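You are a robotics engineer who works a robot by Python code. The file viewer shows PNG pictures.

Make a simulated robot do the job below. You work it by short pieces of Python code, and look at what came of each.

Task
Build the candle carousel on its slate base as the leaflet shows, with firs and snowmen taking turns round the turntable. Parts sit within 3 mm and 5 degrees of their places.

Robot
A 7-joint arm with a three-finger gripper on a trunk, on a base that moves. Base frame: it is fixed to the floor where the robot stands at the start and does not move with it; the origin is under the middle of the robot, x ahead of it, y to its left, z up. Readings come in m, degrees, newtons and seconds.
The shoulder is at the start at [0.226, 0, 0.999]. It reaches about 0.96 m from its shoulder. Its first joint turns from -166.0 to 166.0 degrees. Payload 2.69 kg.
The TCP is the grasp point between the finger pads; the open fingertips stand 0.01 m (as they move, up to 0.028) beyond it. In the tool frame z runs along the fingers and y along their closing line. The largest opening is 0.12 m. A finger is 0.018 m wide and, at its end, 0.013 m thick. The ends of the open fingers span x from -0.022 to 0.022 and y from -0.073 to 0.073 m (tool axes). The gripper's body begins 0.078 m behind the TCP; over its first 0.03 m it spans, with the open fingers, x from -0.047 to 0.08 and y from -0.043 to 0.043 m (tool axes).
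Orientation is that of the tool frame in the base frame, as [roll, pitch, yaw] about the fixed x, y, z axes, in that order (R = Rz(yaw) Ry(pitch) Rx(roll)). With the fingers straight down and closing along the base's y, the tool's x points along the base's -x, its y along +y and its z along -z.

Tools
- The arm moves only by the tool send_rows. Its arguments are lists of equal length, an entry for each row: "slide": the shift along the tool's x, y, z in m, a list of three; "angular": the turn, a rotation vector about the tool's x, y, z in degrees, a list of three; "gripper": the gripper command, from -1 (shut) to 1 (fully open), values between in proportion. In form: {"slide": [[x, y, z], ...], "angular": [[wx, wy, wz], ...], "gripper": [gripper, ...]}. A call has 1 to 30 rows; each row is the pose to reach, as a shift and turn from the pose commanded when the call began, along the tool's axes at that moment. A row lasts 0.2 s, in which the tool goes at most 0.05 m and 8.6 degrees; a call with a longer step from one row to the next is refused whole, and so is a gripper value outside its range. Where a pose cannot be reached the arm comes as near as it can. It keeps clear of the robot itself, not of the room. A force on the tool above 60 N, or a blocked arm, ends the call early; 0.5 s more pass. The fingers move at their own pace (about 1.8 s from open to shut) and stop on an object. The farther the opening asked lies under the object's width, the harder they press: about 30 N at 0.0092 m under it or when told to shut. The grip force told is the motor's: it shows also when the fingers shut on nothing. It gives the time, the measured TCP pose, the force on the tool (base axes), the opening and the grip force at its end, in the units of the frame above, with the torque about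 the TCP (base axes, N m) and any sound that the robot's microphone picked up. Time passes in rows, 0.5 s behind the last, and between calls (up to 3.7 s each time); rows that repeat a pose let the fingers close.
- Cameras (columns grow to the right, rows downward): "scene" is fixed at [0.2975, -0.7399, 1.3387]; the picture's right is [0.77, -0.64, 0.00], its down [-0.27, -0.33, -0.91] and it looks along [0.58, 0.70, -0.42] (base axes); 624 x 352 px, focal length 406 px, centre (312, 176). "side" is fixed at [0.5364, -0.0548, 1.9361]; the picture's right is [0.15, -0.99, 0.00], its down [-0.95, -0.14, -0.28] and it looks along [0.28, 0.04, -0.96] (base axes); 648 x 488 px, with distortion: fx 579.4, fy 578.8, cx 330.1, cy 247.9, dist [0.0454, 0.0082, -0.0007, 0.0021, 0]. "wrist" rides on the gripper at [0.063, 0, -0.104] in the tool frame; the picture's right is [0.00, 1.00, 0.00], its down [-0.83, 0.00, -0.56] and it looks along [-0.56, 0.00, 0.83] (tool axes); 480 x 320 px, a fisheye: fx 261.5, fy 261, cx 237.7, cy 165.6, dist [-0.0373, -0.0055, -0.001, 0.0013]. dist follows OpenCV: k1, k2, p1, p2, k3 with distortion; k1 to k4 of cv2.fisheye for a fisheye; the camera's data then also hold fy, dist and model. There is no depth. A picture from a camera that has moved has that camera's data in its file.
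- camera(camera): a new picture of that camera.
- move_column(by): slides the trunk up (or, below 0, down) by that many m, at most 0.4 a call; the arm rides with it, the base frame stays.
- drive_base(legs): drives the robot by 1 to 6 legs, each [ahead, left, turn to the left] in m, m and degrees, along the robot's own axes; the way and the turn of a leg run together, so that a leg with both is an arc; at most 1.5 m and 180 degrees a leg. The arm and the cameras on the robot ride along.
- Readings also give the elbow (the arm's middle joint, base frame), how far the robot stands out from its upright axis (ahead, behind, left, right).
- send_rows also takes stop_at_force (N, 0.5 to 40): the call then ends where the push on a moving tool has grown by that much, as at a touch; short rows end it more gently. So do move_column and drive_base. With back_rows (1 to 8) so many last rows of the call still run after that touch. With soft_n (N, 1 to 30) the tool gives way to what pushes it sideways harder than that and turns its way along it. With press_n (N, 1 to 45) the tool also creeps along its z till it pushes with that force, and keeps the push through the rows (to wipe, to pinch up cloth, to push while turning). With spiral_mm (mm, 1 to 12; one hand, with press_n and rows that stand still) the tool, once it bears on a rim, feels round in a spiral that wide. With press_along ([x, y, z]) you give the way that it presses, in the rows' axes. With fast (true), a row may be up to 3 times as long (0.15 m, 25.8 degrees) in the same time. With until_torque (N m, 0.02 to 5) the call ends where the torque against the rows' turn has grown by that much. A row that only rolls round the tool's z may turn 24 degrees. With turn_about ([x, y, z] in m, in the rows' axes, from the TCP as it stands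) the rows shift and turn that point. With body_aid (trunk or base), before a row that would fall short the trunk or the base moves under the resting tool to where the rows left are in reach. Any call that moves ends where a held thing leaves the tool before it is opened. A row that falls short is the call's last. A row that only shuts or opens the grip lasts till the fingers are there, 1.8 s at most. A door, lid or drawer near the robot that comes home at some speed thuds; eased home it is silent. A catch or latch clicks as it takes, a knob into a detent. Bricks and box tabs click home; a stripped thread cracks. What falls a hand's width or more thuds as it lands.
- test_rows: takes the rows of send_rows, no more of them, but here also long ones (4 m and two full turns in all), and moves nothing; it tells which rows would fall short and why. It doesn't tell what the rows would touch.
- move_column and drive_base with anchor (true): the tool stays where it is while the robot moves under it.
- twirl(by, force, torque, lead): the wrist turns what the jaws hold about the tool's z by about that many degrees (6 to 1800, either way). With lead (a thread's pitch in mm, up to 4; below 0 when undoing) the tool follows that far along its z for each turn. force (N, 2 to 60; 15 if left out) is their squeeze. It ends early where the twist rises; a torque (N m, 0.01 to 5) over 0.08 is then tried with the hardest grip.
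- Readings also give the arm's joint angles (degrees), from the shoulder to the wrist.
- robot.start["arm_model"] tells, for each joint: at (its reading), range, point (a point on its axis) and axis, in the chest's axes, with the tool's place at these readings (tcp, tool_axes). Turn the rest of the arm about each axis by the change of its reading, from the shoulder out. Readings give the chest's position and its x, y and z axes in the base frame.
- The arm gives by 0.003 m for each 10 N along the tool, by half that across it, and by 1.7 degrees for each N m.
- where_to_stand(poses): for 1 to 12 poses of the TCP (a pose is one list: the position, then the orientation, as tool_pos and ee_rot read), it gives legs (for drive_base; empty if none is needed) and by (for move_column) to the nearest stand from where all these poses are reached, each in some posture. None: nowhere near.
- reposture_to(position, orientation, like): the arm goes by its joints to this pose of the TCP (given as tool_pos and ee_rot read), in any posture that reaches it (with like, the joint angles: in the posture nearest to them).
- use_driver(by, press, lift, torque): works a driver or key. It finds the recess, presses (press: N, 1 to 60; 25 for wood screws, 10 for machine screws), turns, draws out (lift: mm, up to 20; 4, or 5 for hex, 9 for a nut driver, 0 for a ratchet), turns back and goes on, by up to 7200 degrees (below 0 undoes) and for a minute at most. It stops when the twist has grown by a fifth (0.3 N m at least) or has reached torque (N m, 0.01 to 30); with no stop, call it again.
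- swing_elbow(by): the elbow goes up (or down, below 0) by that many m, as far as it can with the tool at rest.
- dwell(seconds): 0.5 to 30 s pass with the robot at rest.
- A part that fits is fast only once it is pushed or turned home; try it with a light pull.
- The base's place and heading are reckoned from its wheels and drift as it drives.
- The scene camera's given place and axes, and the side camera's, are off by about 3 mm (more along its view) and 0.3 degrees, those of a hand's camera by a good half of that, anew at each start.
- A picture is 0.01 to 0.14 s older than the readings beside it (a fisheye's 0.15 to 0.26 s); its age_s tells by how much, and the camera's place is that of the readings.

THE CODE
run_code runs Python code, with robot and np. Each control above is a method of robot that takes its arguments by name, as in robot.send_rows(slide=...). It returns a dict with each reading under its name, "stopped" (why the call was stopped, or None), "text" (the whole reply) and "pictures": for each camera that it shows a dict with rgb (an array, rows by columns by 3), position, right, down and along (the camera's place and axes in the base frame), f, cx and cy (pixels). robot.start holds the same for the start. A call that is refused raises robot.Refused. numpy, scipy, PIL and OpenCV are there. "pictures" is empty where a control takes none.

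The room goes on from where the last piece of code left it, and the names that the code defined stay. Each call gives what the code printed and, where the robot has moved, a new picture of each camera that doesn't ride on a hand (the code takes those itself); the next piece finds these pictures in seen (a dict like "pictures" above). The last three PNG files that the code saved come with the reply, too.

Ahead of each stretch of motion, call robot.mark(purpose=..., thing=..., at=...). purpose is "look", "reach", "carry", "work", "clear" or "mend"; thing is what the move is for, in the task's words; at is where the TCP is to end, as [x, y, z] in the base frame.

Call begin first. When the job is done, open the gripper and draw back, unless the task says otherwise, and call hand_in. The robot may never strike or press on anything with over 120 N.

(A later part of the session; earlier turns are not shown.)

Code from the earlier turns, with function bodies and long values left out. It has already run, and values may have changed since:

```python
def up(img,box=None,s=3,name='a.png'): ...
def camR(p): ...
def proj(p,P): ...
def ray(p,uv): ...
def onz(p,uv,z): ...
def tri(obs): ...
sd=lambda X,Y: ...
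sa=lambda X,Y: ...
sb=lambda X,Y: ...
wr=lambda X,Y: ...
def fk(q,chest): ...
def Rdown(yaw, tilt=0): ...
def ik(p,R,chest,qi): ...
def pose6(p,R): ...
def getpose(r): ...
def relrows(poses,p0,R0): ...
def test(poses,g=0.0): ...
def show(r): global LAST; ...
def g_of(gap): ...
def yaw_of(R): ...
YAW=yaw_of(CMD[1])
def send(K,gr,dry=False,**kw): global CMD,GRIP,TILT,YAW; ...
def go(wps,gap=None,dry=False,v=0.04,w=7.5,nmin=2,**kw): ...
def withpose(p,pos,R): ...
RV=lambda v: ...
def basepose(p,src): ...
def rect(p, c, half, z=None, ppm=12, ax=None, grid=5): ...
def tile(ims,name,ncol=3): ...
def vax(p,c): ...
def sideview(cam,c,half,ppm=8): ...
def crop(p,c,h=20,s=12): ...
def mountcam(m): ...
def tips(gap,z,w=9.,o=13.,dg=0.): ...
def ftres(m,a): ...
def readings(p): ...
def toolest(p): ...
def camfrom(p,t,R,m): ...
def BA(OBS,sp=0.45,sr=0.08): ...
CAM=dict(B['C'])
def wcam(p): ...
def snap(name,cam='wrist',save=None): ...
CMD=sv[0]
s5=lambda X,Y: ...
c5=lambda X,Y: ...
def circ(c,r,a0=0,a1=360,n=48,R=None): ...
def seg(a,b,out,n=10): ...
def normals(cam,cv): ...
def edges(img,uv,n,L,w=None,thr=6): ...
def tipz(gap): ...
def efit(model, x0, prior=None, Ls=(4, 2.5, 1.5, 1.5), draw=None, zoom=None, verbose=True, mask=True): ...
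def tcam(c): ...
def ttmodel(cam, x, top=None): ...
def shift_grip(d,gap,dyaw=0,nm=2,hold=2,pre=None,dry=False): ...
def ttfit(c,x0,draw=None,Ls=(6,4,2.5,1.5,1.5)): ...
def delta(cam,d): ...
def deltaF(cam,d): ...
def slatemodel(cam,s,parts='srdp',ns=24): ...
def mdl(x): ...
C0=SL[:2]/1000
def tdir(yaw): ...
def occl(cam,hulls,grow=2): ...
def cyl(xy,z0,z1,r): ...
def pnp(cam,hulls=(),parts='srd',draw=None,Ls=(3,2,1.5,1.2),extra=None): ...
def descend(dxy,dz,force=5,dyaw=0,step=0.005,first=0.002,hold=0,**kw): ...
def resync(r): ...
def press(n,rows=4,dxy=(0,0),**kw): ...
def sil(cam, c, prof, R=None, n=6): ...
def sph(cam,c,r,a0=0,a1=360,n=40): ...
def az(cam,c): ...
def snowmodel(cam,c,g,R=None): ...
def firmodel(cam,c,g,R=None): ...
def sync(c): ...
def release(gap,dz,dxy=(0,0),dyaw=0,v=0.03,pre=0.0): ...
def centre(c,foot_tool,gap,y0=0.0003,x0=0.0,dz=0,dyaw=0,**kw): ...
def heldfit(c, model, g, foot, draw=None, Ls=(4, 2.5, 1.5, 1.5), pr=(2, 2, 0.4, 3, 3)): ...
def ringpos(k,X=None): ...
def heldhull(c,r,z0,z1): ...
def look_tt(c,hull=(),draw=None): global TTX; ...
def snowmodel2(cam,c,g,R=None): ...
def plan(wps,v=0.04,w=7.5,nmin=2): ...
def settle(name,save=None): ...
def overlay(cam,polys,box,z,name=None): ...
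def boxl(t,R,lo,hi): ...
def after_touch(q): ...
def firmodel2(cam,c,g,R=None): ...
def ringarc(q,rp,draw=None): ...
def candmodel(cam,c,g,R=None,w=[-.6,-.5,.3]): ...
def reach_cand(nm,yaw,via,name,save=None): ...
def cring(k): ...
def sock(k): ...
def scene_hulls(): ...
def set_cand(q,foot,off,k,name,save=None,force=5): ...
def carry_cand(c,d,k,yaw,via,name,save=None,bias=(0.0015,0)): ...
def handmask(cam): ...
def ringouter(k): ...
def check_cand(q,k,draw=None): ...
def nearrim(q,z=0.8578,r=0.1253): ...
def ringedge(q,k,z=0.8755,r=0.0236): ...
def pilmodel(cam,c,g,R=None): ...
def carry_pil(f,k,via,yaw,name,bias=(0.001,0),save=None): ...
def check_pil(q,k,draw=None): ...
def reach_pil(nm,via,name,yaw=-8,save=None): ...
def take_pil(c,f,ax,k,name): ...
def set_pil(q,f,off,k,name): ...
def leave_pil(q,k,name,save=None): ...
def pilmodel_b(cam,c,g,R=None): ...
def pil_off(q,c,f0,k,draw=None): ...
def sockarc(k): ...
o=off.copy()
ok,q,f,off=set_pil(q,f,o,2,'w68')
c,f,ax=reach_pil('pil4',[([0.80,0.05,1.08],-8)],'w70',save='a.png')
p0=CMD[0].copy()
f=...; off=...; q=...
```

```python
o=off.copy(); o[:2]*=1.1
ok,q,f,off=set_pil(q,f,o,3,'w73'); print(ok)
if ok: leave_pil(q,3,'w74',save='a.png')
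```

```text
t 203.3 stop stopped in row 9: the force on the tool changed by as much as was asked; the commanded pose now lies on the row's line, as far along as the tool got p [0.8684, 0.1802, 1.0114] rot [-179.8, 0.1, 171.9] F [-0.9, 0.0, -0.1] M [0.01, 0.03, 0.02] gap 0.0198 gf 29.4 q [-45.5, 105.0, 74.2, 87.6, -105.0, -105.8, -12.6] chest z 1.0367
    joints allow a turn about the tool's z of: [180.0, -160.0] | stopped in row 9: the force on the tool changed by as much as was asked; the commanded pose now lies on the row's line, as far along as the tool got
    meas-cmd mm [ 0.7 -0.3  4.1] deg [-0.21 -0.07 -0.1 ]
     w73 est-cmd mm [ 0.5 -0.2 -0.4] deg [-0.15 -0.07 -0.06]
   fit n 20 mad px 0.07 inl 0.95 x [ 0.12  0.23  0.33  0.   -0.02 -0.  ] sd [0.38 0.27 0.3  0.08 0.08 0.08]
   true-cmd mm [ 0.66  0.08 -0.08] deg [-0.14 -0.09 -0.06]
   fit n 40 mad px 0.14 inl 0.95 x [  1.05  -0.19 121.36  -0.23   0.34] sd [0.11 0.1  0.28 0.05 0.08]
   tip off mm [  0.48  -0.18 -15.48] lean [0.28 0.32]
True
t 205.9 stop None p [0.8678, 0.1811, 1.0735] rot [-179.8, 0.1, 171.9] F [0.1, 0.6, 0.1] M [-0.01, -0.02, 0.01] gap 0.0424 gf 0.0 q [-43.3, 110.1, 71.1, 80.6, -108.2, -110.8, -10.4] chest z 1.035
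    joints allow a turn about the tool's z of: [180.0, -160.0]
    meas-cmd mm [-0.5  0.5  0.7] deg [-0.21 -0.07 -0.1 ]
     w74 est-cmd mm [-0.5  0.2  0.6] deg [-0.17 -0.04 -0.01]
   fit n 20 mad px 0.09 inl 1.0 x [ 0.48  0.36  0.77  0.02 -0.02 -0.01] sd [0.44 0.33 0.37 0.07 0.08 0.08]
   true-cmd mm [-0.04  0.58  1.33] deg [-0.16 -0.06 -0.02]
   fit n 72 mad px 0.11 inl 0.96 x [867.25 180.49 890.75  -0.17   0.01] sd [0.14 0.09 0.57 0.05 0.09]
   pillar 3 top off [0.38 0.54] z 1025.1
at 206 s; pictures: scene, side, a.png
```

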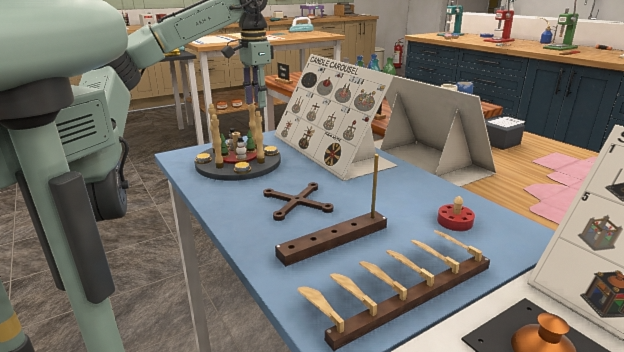

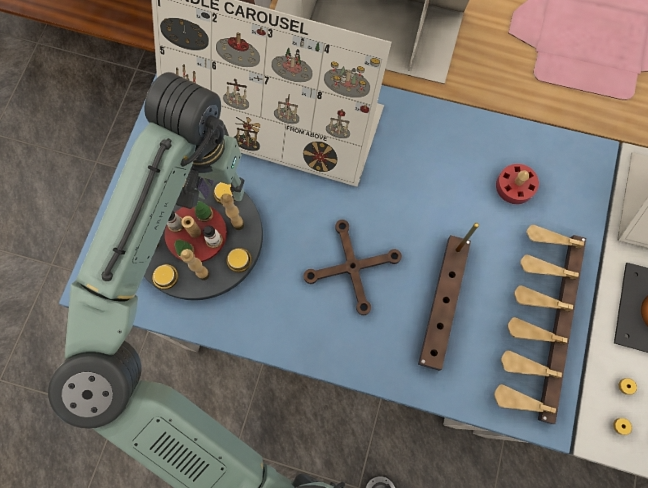

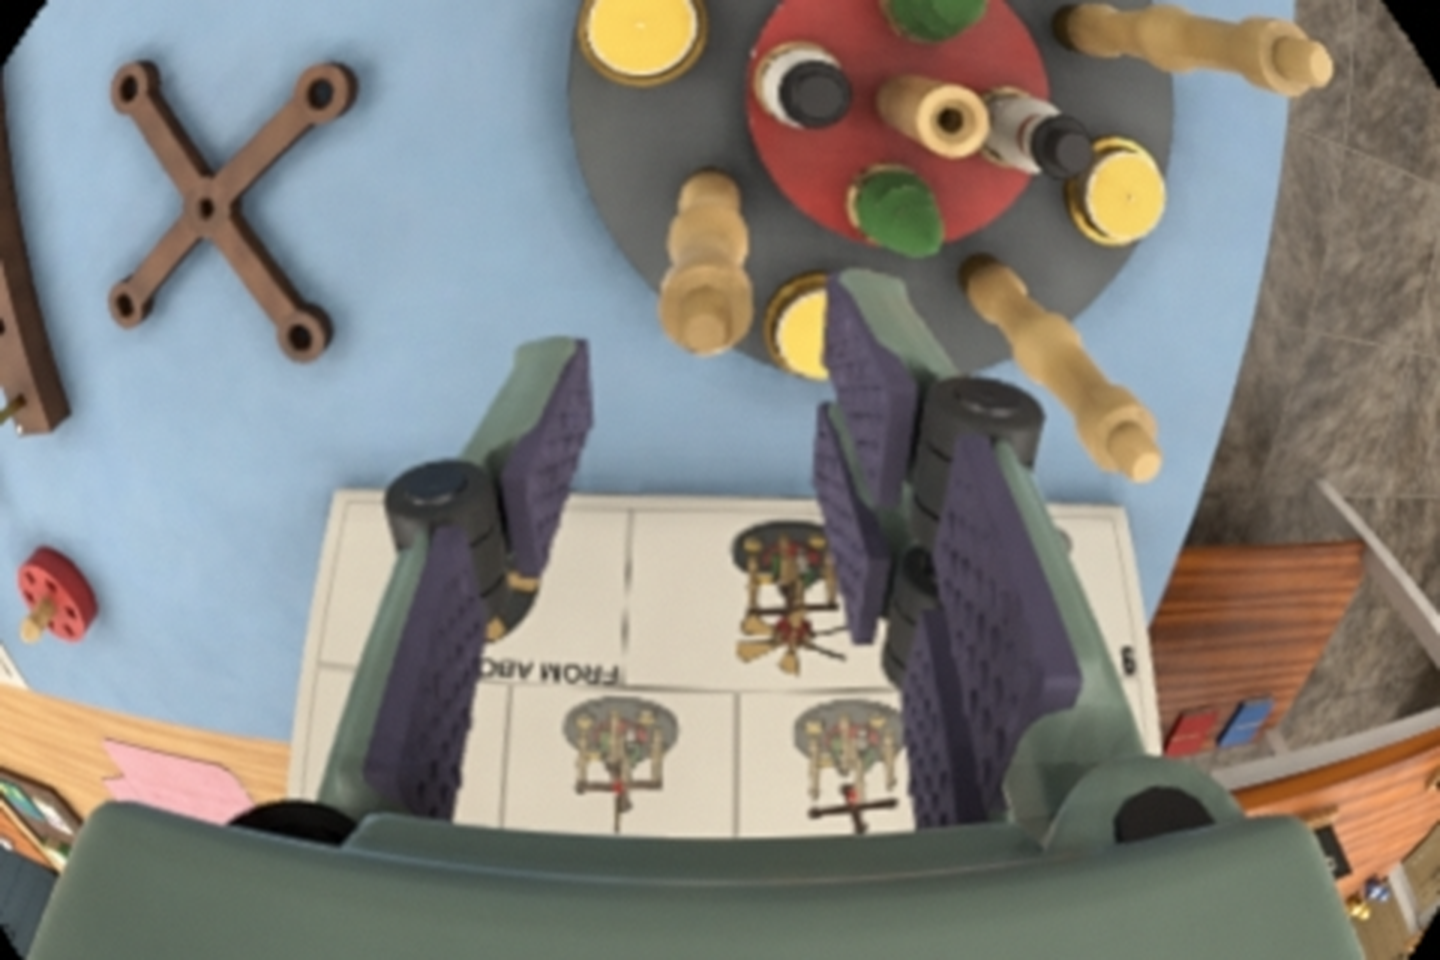

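```python
snap('sd1','side')
ims=[rect(CAM[n],[0.821,-0.049],100,z=0.870,ppm=3.8,grid=0) for n in ['w70','w74','w72','sd1']]
tile(ims,'a.png',2)
```

```text
at 206 s; pictures: a.png
```

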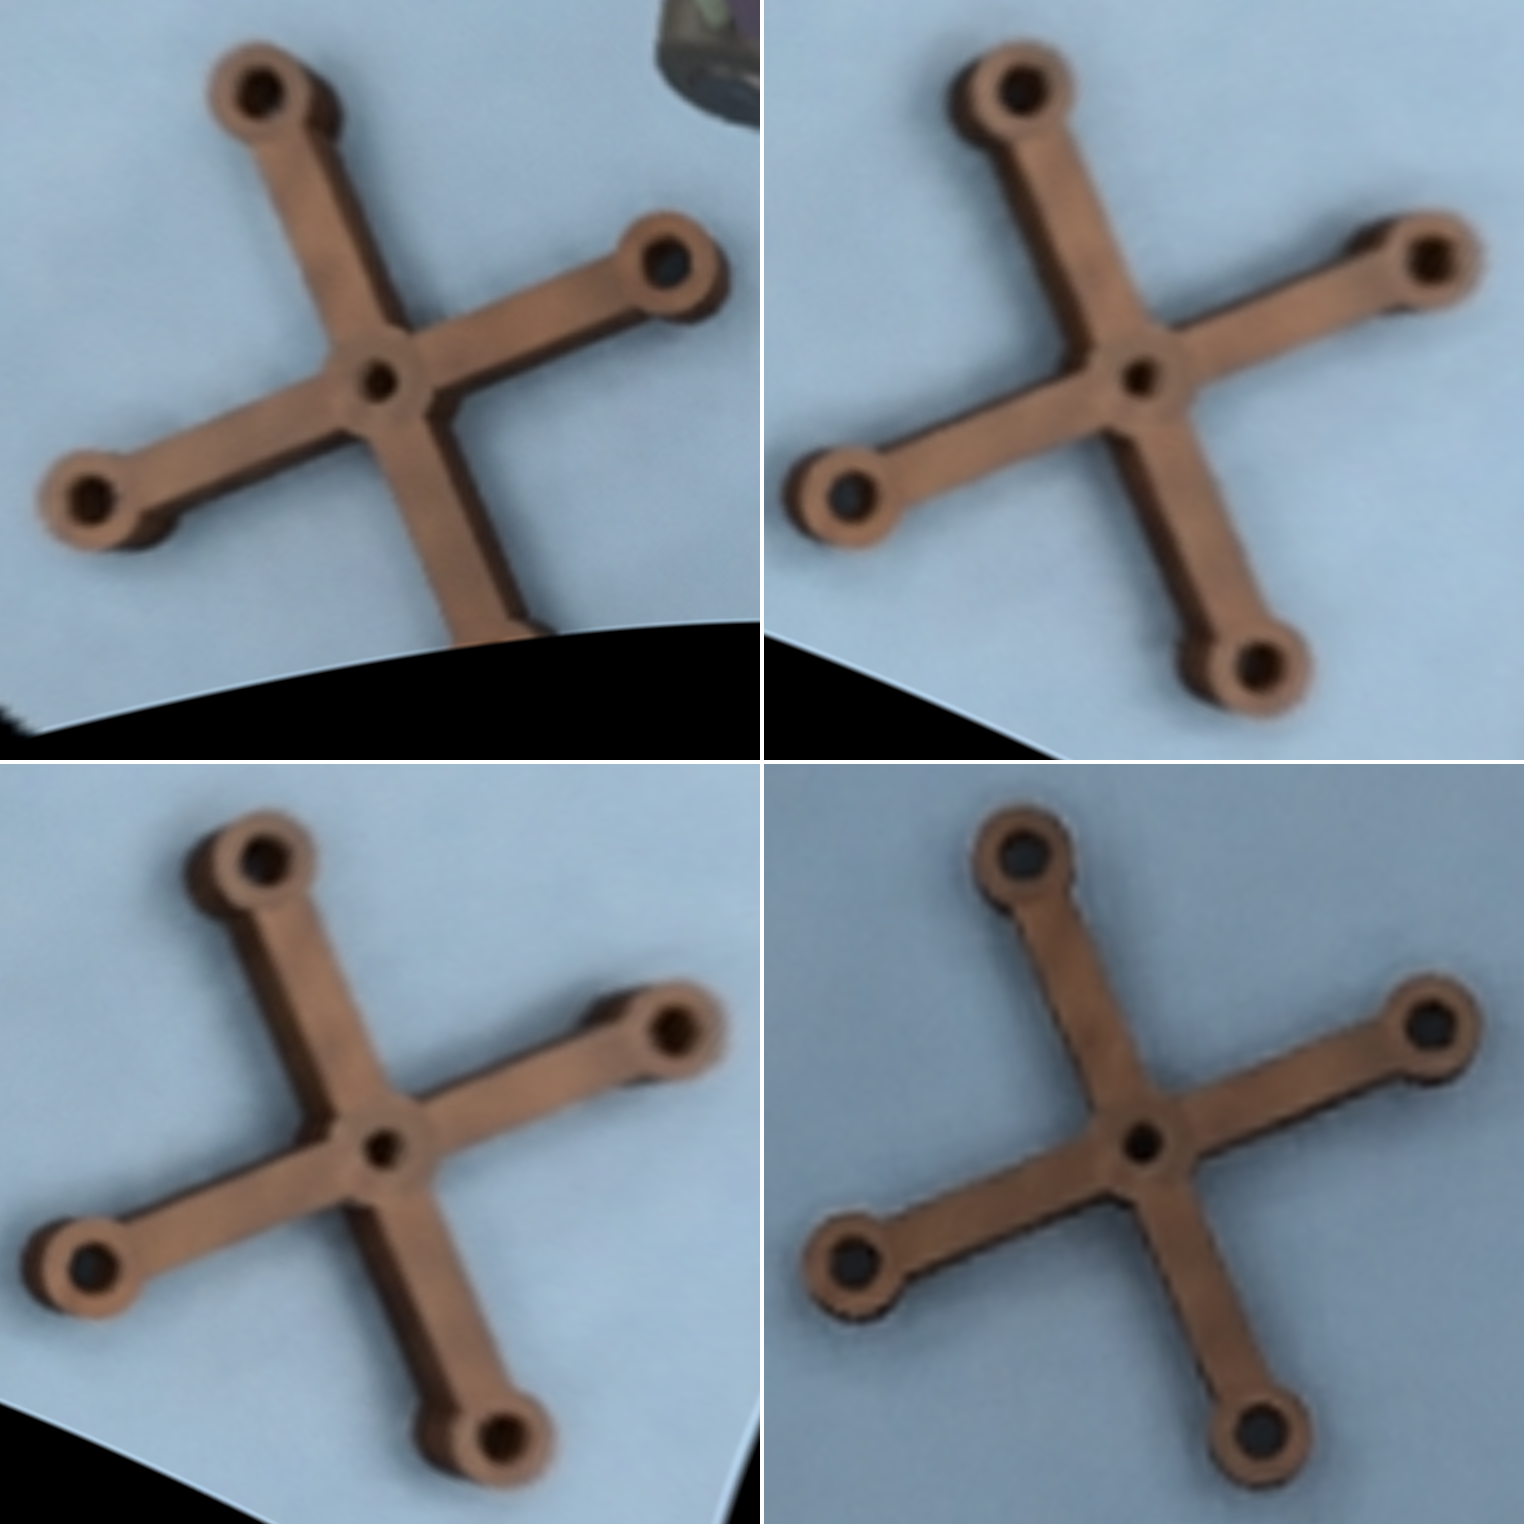

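```python
WB=[-.1,.4,.6]
def crossmodel(cam,c,R,g,thick=True,arms=range(4),holes=True):
    # c: centre of the top face, R: columns = arm 0 direction, arm 1 direction, up
    Ra,rb,rh,wa,rc,th=np.array(g)/1000; o=[]; Z=R[:,2]; cp=cam['position']
    for k in arms:
        e=R@np.array([np.cos(k*np.pi/2),np.sin(k*np.pi/2),0]); n=np.cross(Z,e); E=c+Ra*e
        if holes: o.append((cam,circ(E,rh,n=16,R=R),[.6,.3,.1],0.6))
        P,N=circ(E,rb,90*k-125,90*k+125,n=24,R=R); fr=((cp-P)*N).sum(1)>0
        o.append((cam,(P-Z*th*fr[:,None],N),WB))
        for s in(1,-1):
            a=c+0.028*e+s*wa*n; b=c+0.060*e+s*wa*n; f=((cp-a)@(s*n)>0)
            o.append((cam,seg(a-Z*th*f,b-Z*th*f,s*n,n=8),WB))
    if holes: o.append((cam,circ(c,rc,n=14,R=R),[.6,.3,.1],0.4))
    return o
cams=[CAM[n] for n in ['w70','w74','w72','w69']]
def m(x):
    o=[]
    for cam in cams: o+=crossmodel(cam,x[:3]/1000,RV([0,0,x[3]]),np.r_[x[4:9],x[2]-857.8])
    return o
xc=efit(m,[821,-49,870,22.3,82.15,13,6.5,8,4.7],np.array([3,3,2,2,1,1,1,1,1]),draw='a.png')
CR=np.r_[xc[4:9],xc[2]-857.8]; print(CR)
e=np.array([np.cos(np.radians(xc[3])),np.sin(np.radians(xc[3]))]); pg=xc[:2]/1000-0.042*e; print(pg)
wps=[([0.85,0.10,1.07],0),(np.r_[pg+[0.005,0.02],0.97],xc[3]),(np.r_[pg,0.94],xc[3]),(np.r_[pg,0.906],xc[3])]
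print(go(wps,gap=0.04,dry=True), len(plan(wps)))
```

```text
fit n 903 mad px 0.24 inl 0.83 x [820.63 -48.7  870.68  22.41  82.01  12.93   6.41   7.3    4.6 ] sd [0.03 0.04 0.07 0.02 0.05 0.04 0.06 0.05 0.18]
[82.0112 12.9251  6.4124  7.2958  4.6006 12.8845]
[ 0.7818 -0.0647]
every row is in reach 12
at 206 s; pictures: scene, side, a.png
```

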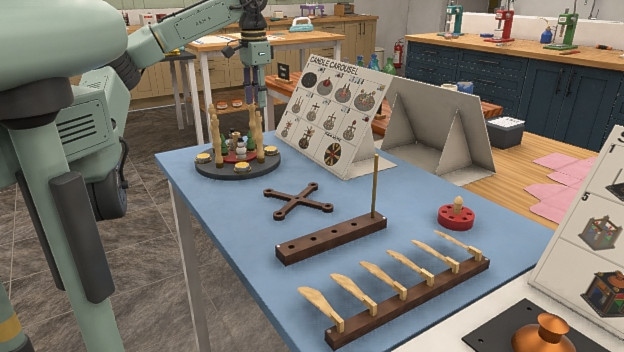

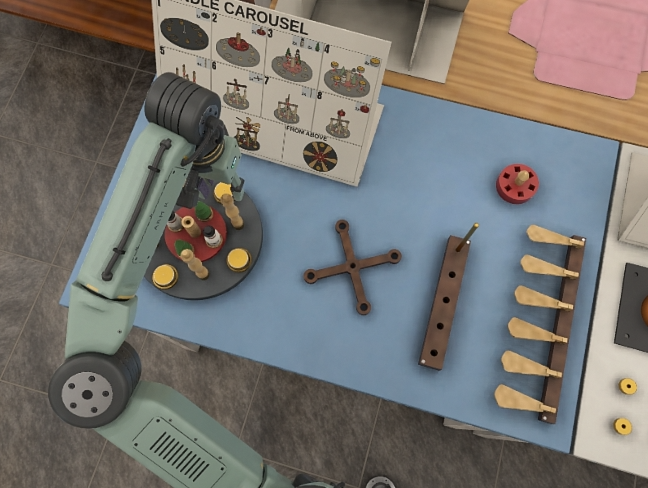

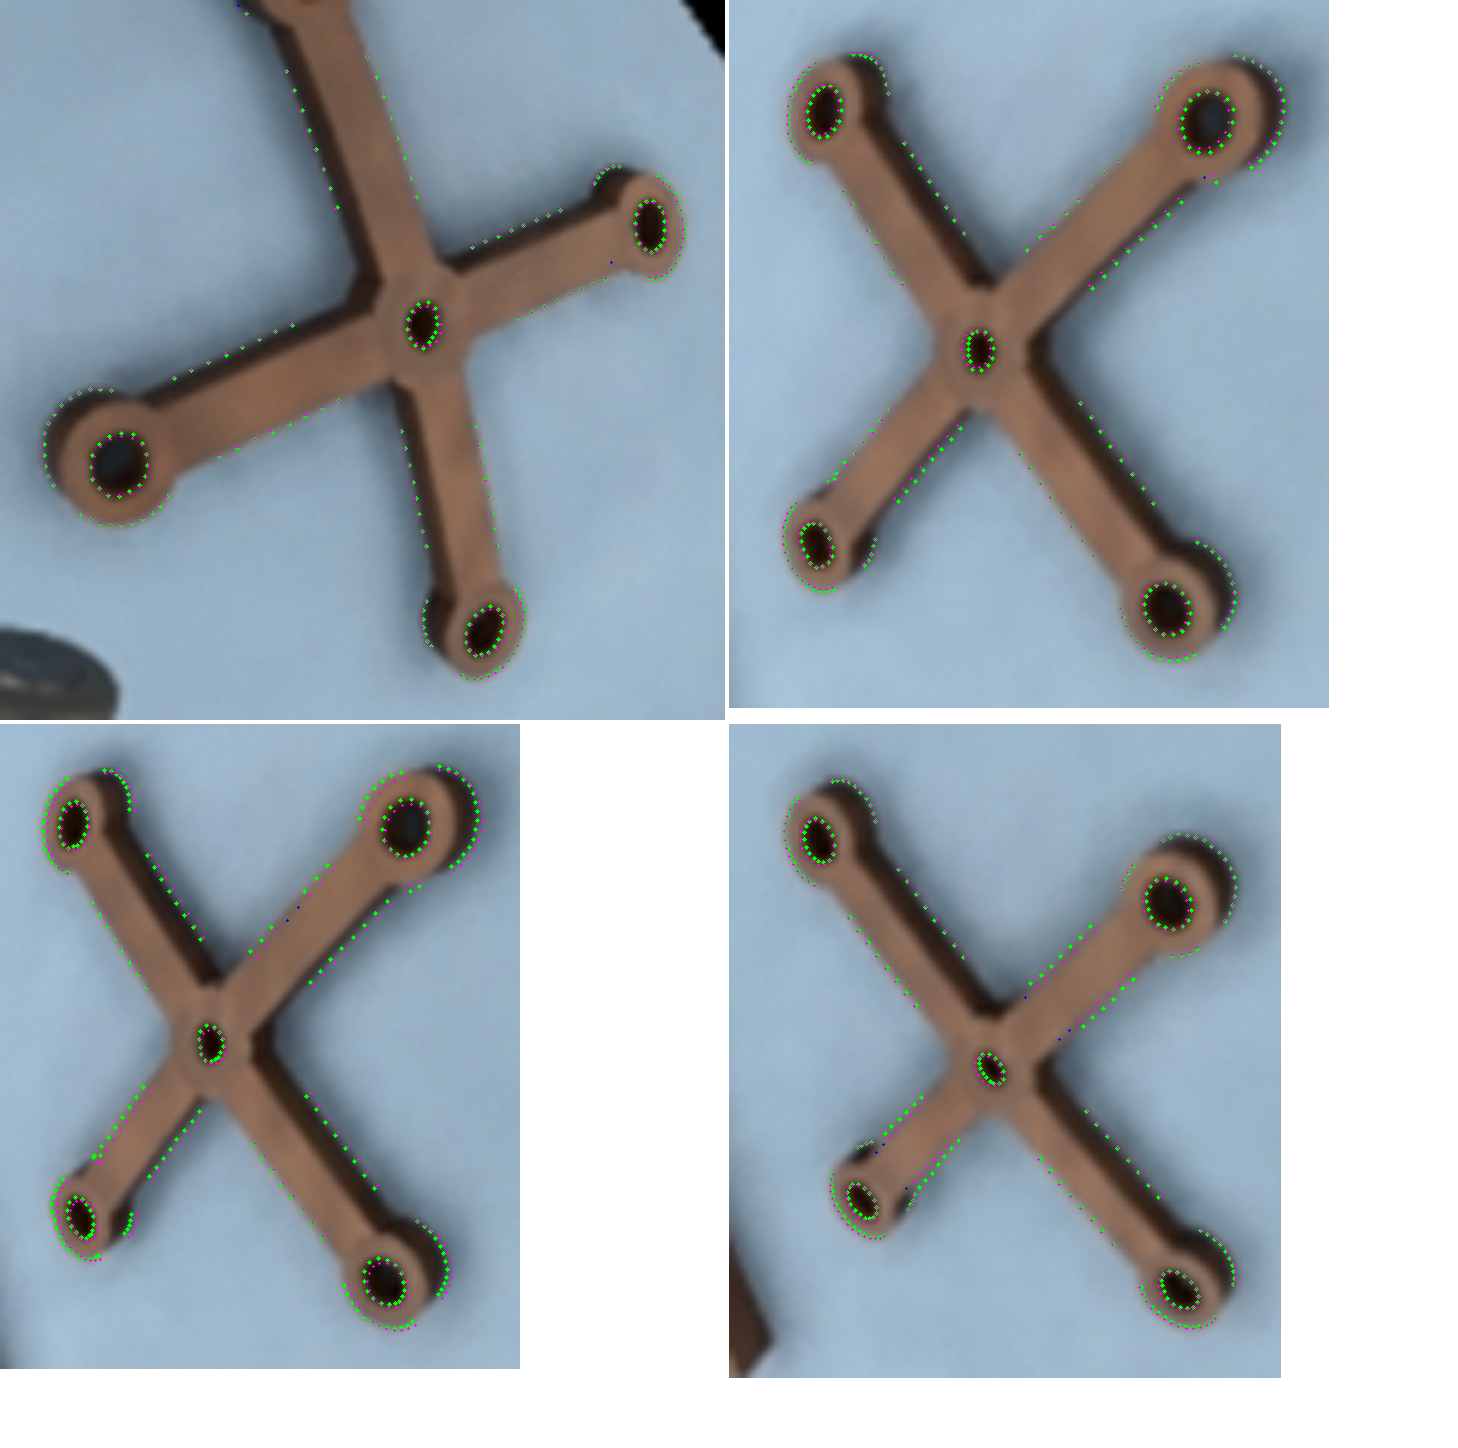

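```python
robot.mark(purpose='reach',thing='cross',at=[round(pg[0],3),round(pg[1],3),0.888])
go(wps,gap=0.036); c=settle('w75',save='a.png')
x=efit(lambda x:crossmodel(c,x[:3]/1000,RV([0,0,x[3]]),CR),xc[:4],np.array([3,3,1.5,2]),draw='b.png')
t,R=c['true']; print('centre in tool',R.T@(x[:3]/1000-t)*1000,'yaw rel',x[3]-np.degrees(np.arctan2(-R[1,0],-R[0,0])))
```

```text
t 208.7 stop None p [0.7805, -0.0634, 0.9078] rot [-180.0, -0.1, -157.8] F [-0.3, 0.7, 0.6] M [0.01, 0.01, -0.02] gap 0.0358 gf 0.0 q [-35.8, 106.3, 81.5, 122.9, -108.4, -88.0, -84.6] chest z 1.0375
    joints allow a turn about the tool's z of: [260.0, -90.0]
    meas-cmd mm [-1.3  1.3  1.8] deg [-0.04  0.09 -0.21]
    rest F [-0.24, 0.36, -0.27] gap 0.0358
     w75 est-cmd mm [-0.8  1.2  1.8] deg [-0.14  0.07 -0.22]
   fit n 169 mad px 0.37 inl 0.73 x [819.83 -47.24 871.8   22.43] sd [0.05 0.04 0.08 0.03]
centre in tool [-42.149    0.468   35.8879] yaw rel 0.2346662026167472
at 209 s; pictures: scene, side, a.png, b.png
```

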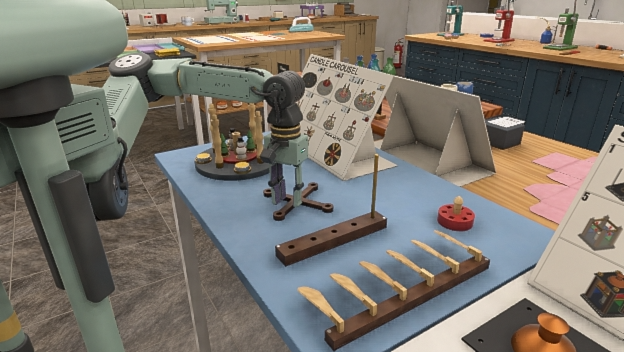

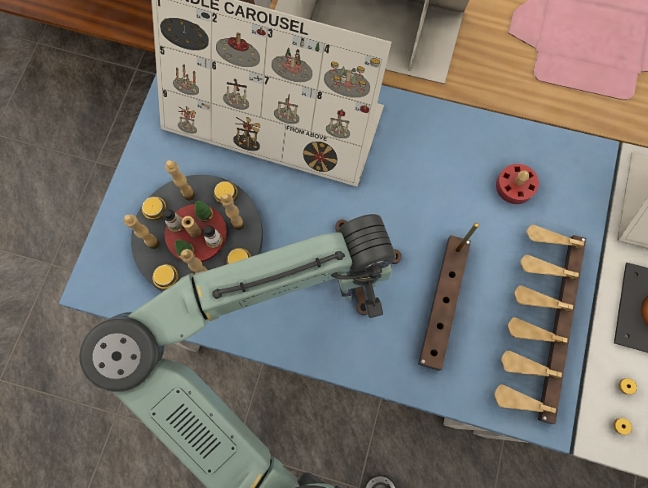

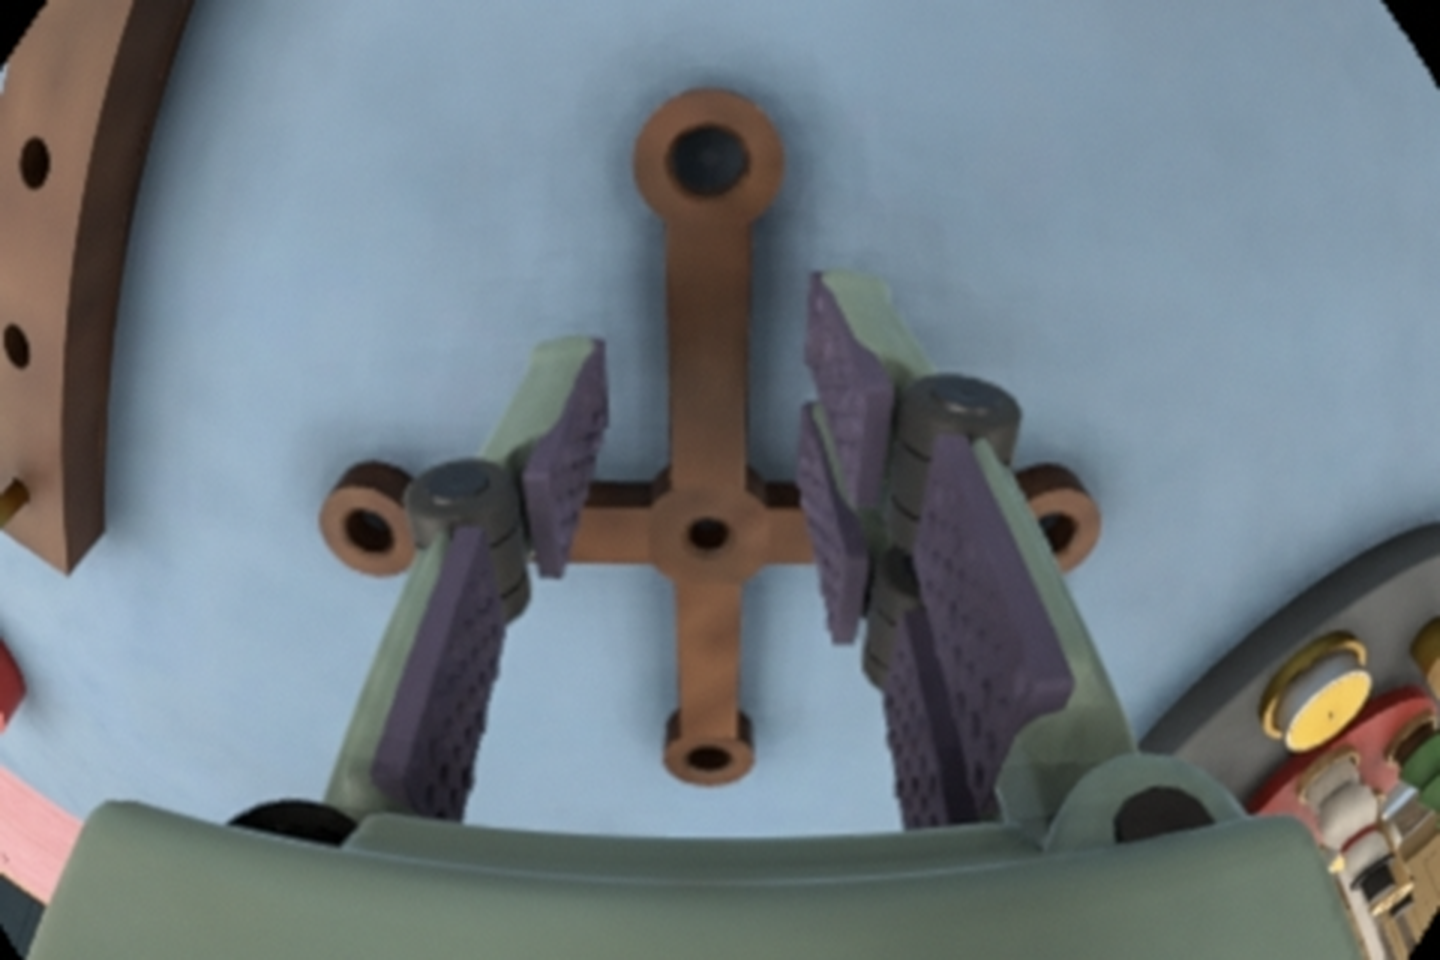

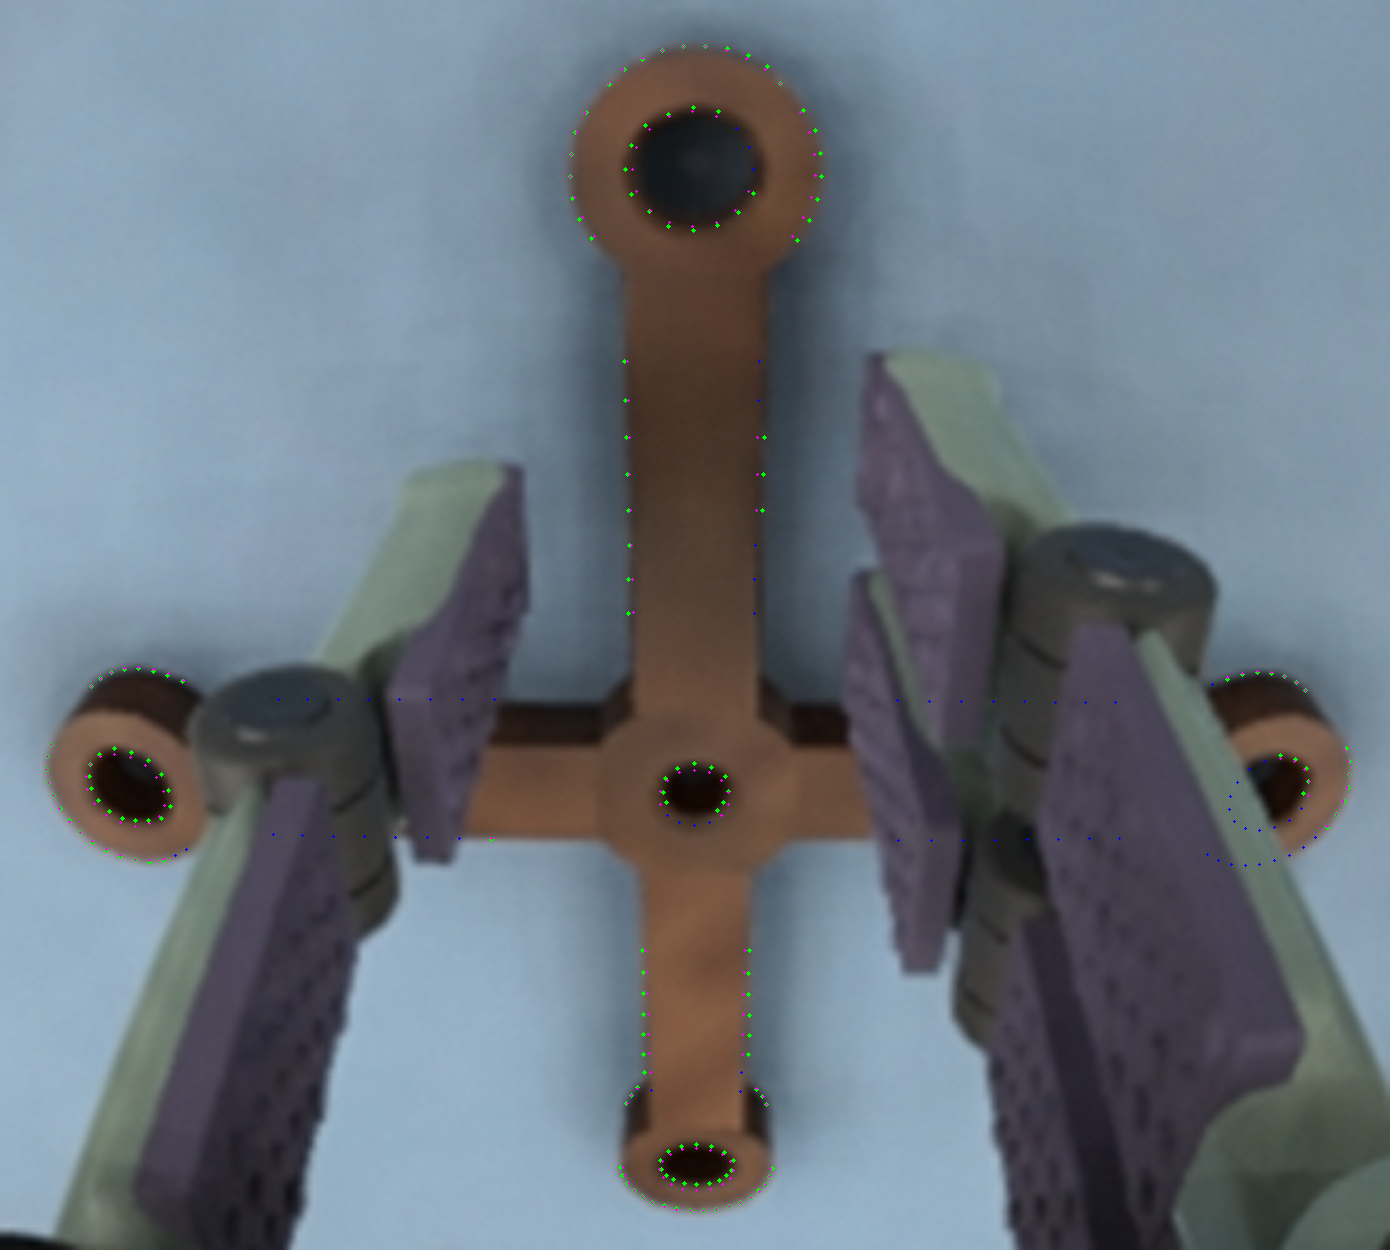

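```python
def m(x):
    return crossmodel(c,x[:3]/1000,RV([0,0,x[3]]),np.r_[82.05,x[4:9]])
x=efit(m,np.r_[x[:4],13,6.6,7.9,4.8,12.3],np.array([3,3,1.5,2,.3,.3,.3,.5,.5]))
CR=np.r_[82.05,x[4:9]]
sync(c); t,R=c['true']; ct=R.T@(x[:3]/1000-t); print(ct*1000)
d=R@np.array([ct[0]+0.042,ct[1]-0.00035,0]); d[2]=-0.018
K=plan([(CMD[0]+d,YAW+0.2)],v=0.012); K=np.vstack([K,K[-1],K[-1]])
send(K,[g_of(0.030)]*(len(K)-2)+[g_of(0.002)]*2)
c=snap('w76',save='a.png')
def heldcross(c,x0=None,draw=None,Ls=(4,2.5,1.5,1.5),pr=(2,1,2,1.5,1.5,1)):
    tc=tcam(c); FL=np.diag([-1.,1,-1]); q=withpose(tc,FL@tc['position'],FL@camR(tc))
    x=efit(lambda x:crossmodel(q,x[:3]/1000,RV(x[3:]),CR),np.array([42,0.3,-17.5,0,0,0]) if x0 is None else x0,np.array(pr),Ls=Ls,draw=draw)
    return x
hx=heldcross(c,draw='b.png')
```

```text
fit n 182 mad px 0.18 inl 0.95 x [820.13 -46.93 870.94  22.33  13.42   6.75   8.03   4.42  11.45] sd [0.06 0.04 0.1  0.02 0.04 0.07 0.04 0.19 0.17]
[-42.5411   0.6464  36.746 ]
t 211.3 stop None p [0.7822, -0.0639, 0.8891] rot [-180.0, -0.2, -157.3] F [-0.2, 0.5, 0.4] M [0.01, 0.02, 0.02] gap 0.0159 gf 29.7 q [-35.6, 105.0, 83.6, 123.7, -106.1, -86.8, -85.5] chest z 1.0375
    mean force: [0.31, -0.18, -0.38] | joints allow a turn about the tool's z of: [260.0, -90.0]
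    meas-cmd mm [ 0.8 -0.9 -0.7] deg [-0.08  0.18  0.09]
     w76 est-cmd mm [ 0.6 -0.5 -1.2] deg [-0.15  0.17  0.07]
   fit n 139 mad px 0.17 inl 0.94 x [ 41.83  -0.2  -18.07  -0.05  -0.54  -0.26] sd [0.04 0.03 0.07 0.04 0.14 0.02]
at 211 s; pictures: scene, side, a.png, b.png
```

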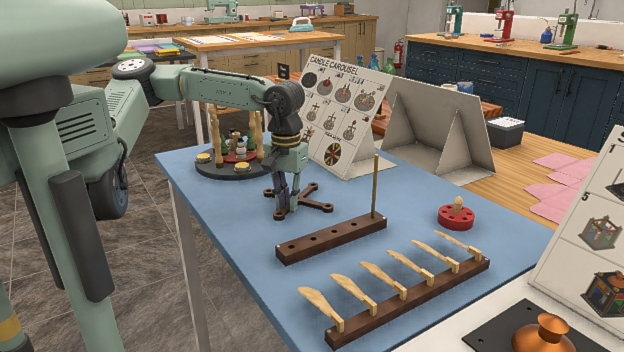

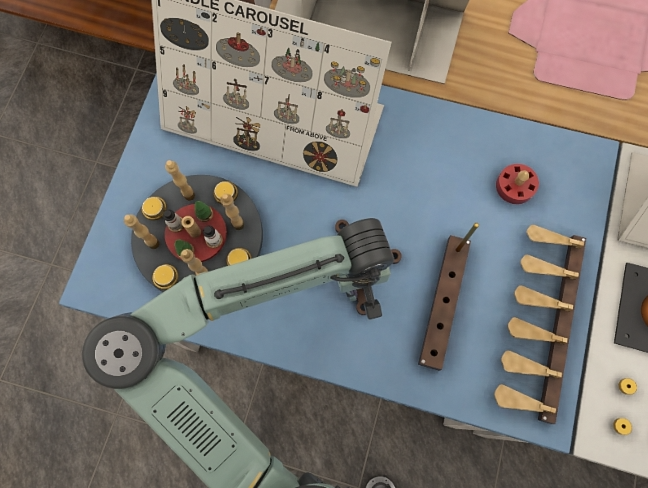

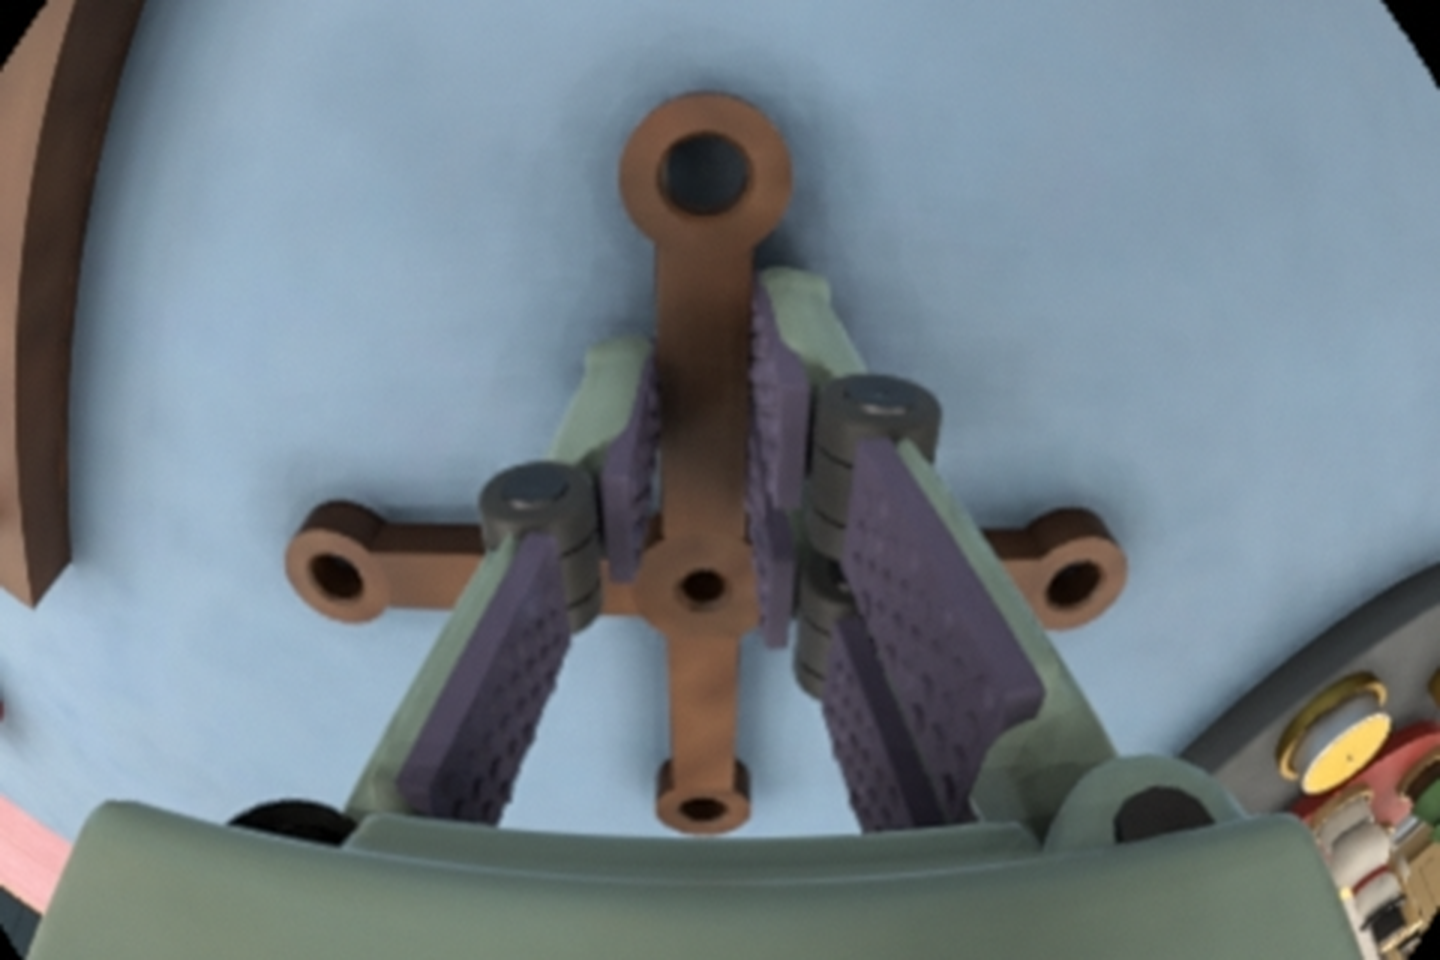

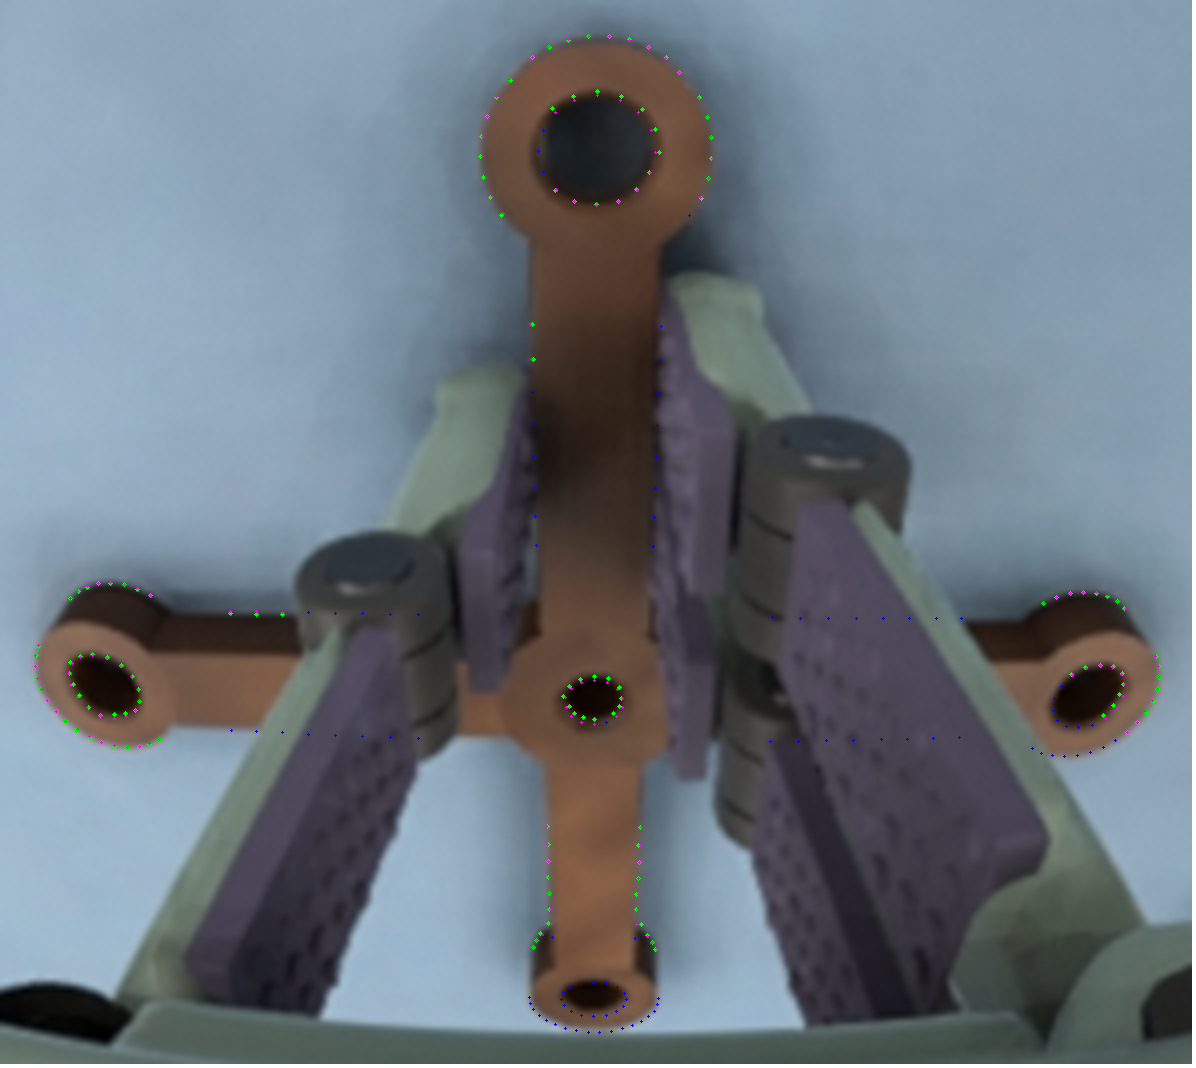

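```python
FL=np.diag([-1.,1,-1])
yw=22.0-hx[5]
tg=np.r_[C0,1.025+0.004+0.012]-Rdown(yw)@FL@hx[:3]/1000
robot.mark(purpose='carry',thing='cross',at=[round(tg[0],3),round(tg[1],3),1.041])
sync(c); p0=CMD[0].copy()
wps=[(p0+[0,0,0.04],YAW),([0.786,0.0,1.03],yw),([0.792,0.09,1.08],yw),(tg+[0,0,0.018],yw),(tg,yw)]
tx=go(wps,dry=True); print(tx,tg); assert 'every' in tx
go(wps); c=settle('w77',save='a.png')
hx=heldcross(c,hx,draw='b.png',Ls=(3,2,1.5))
```

```text
every row is in reach [0.7973 0.2409 1.0591]
t 214.5 stop None p [0.7979, 0.2402, 1.0583] rot [-179.9, 0.0, -157.7] F [-0.1, 0.2, -0.2] M [0.03, 0.04, 0.04] gap 0.0159 gf 29.6 q [-57.5, 108.5, 69.6, 89.6, -109.7, -109.3, -35.4] chest z 1.0372
    joints allow a turn about the tool's z of: [210.0, -140.0]
    meas-cmd mm [ 0.6 -0.7 -0.8] deg [-0.09 -0.04  0.04]
    rest F [0.21, -0.13, -0.43] gap 0.0159
     w77 est-cmd mm [ 0.5 -1.3 -0.9] deg [-0.14 -0.02  0.  ]
   fit n 112 mad px 0.19 inl 0.93 x [ 42.18  -0.21 -18.52  -0.21  -0.75  -0.29] sd [0.06 0.04 0.1  0.07 0.17 0.04]
at 215 s; pictures: scene, side, a.png, b.png
```

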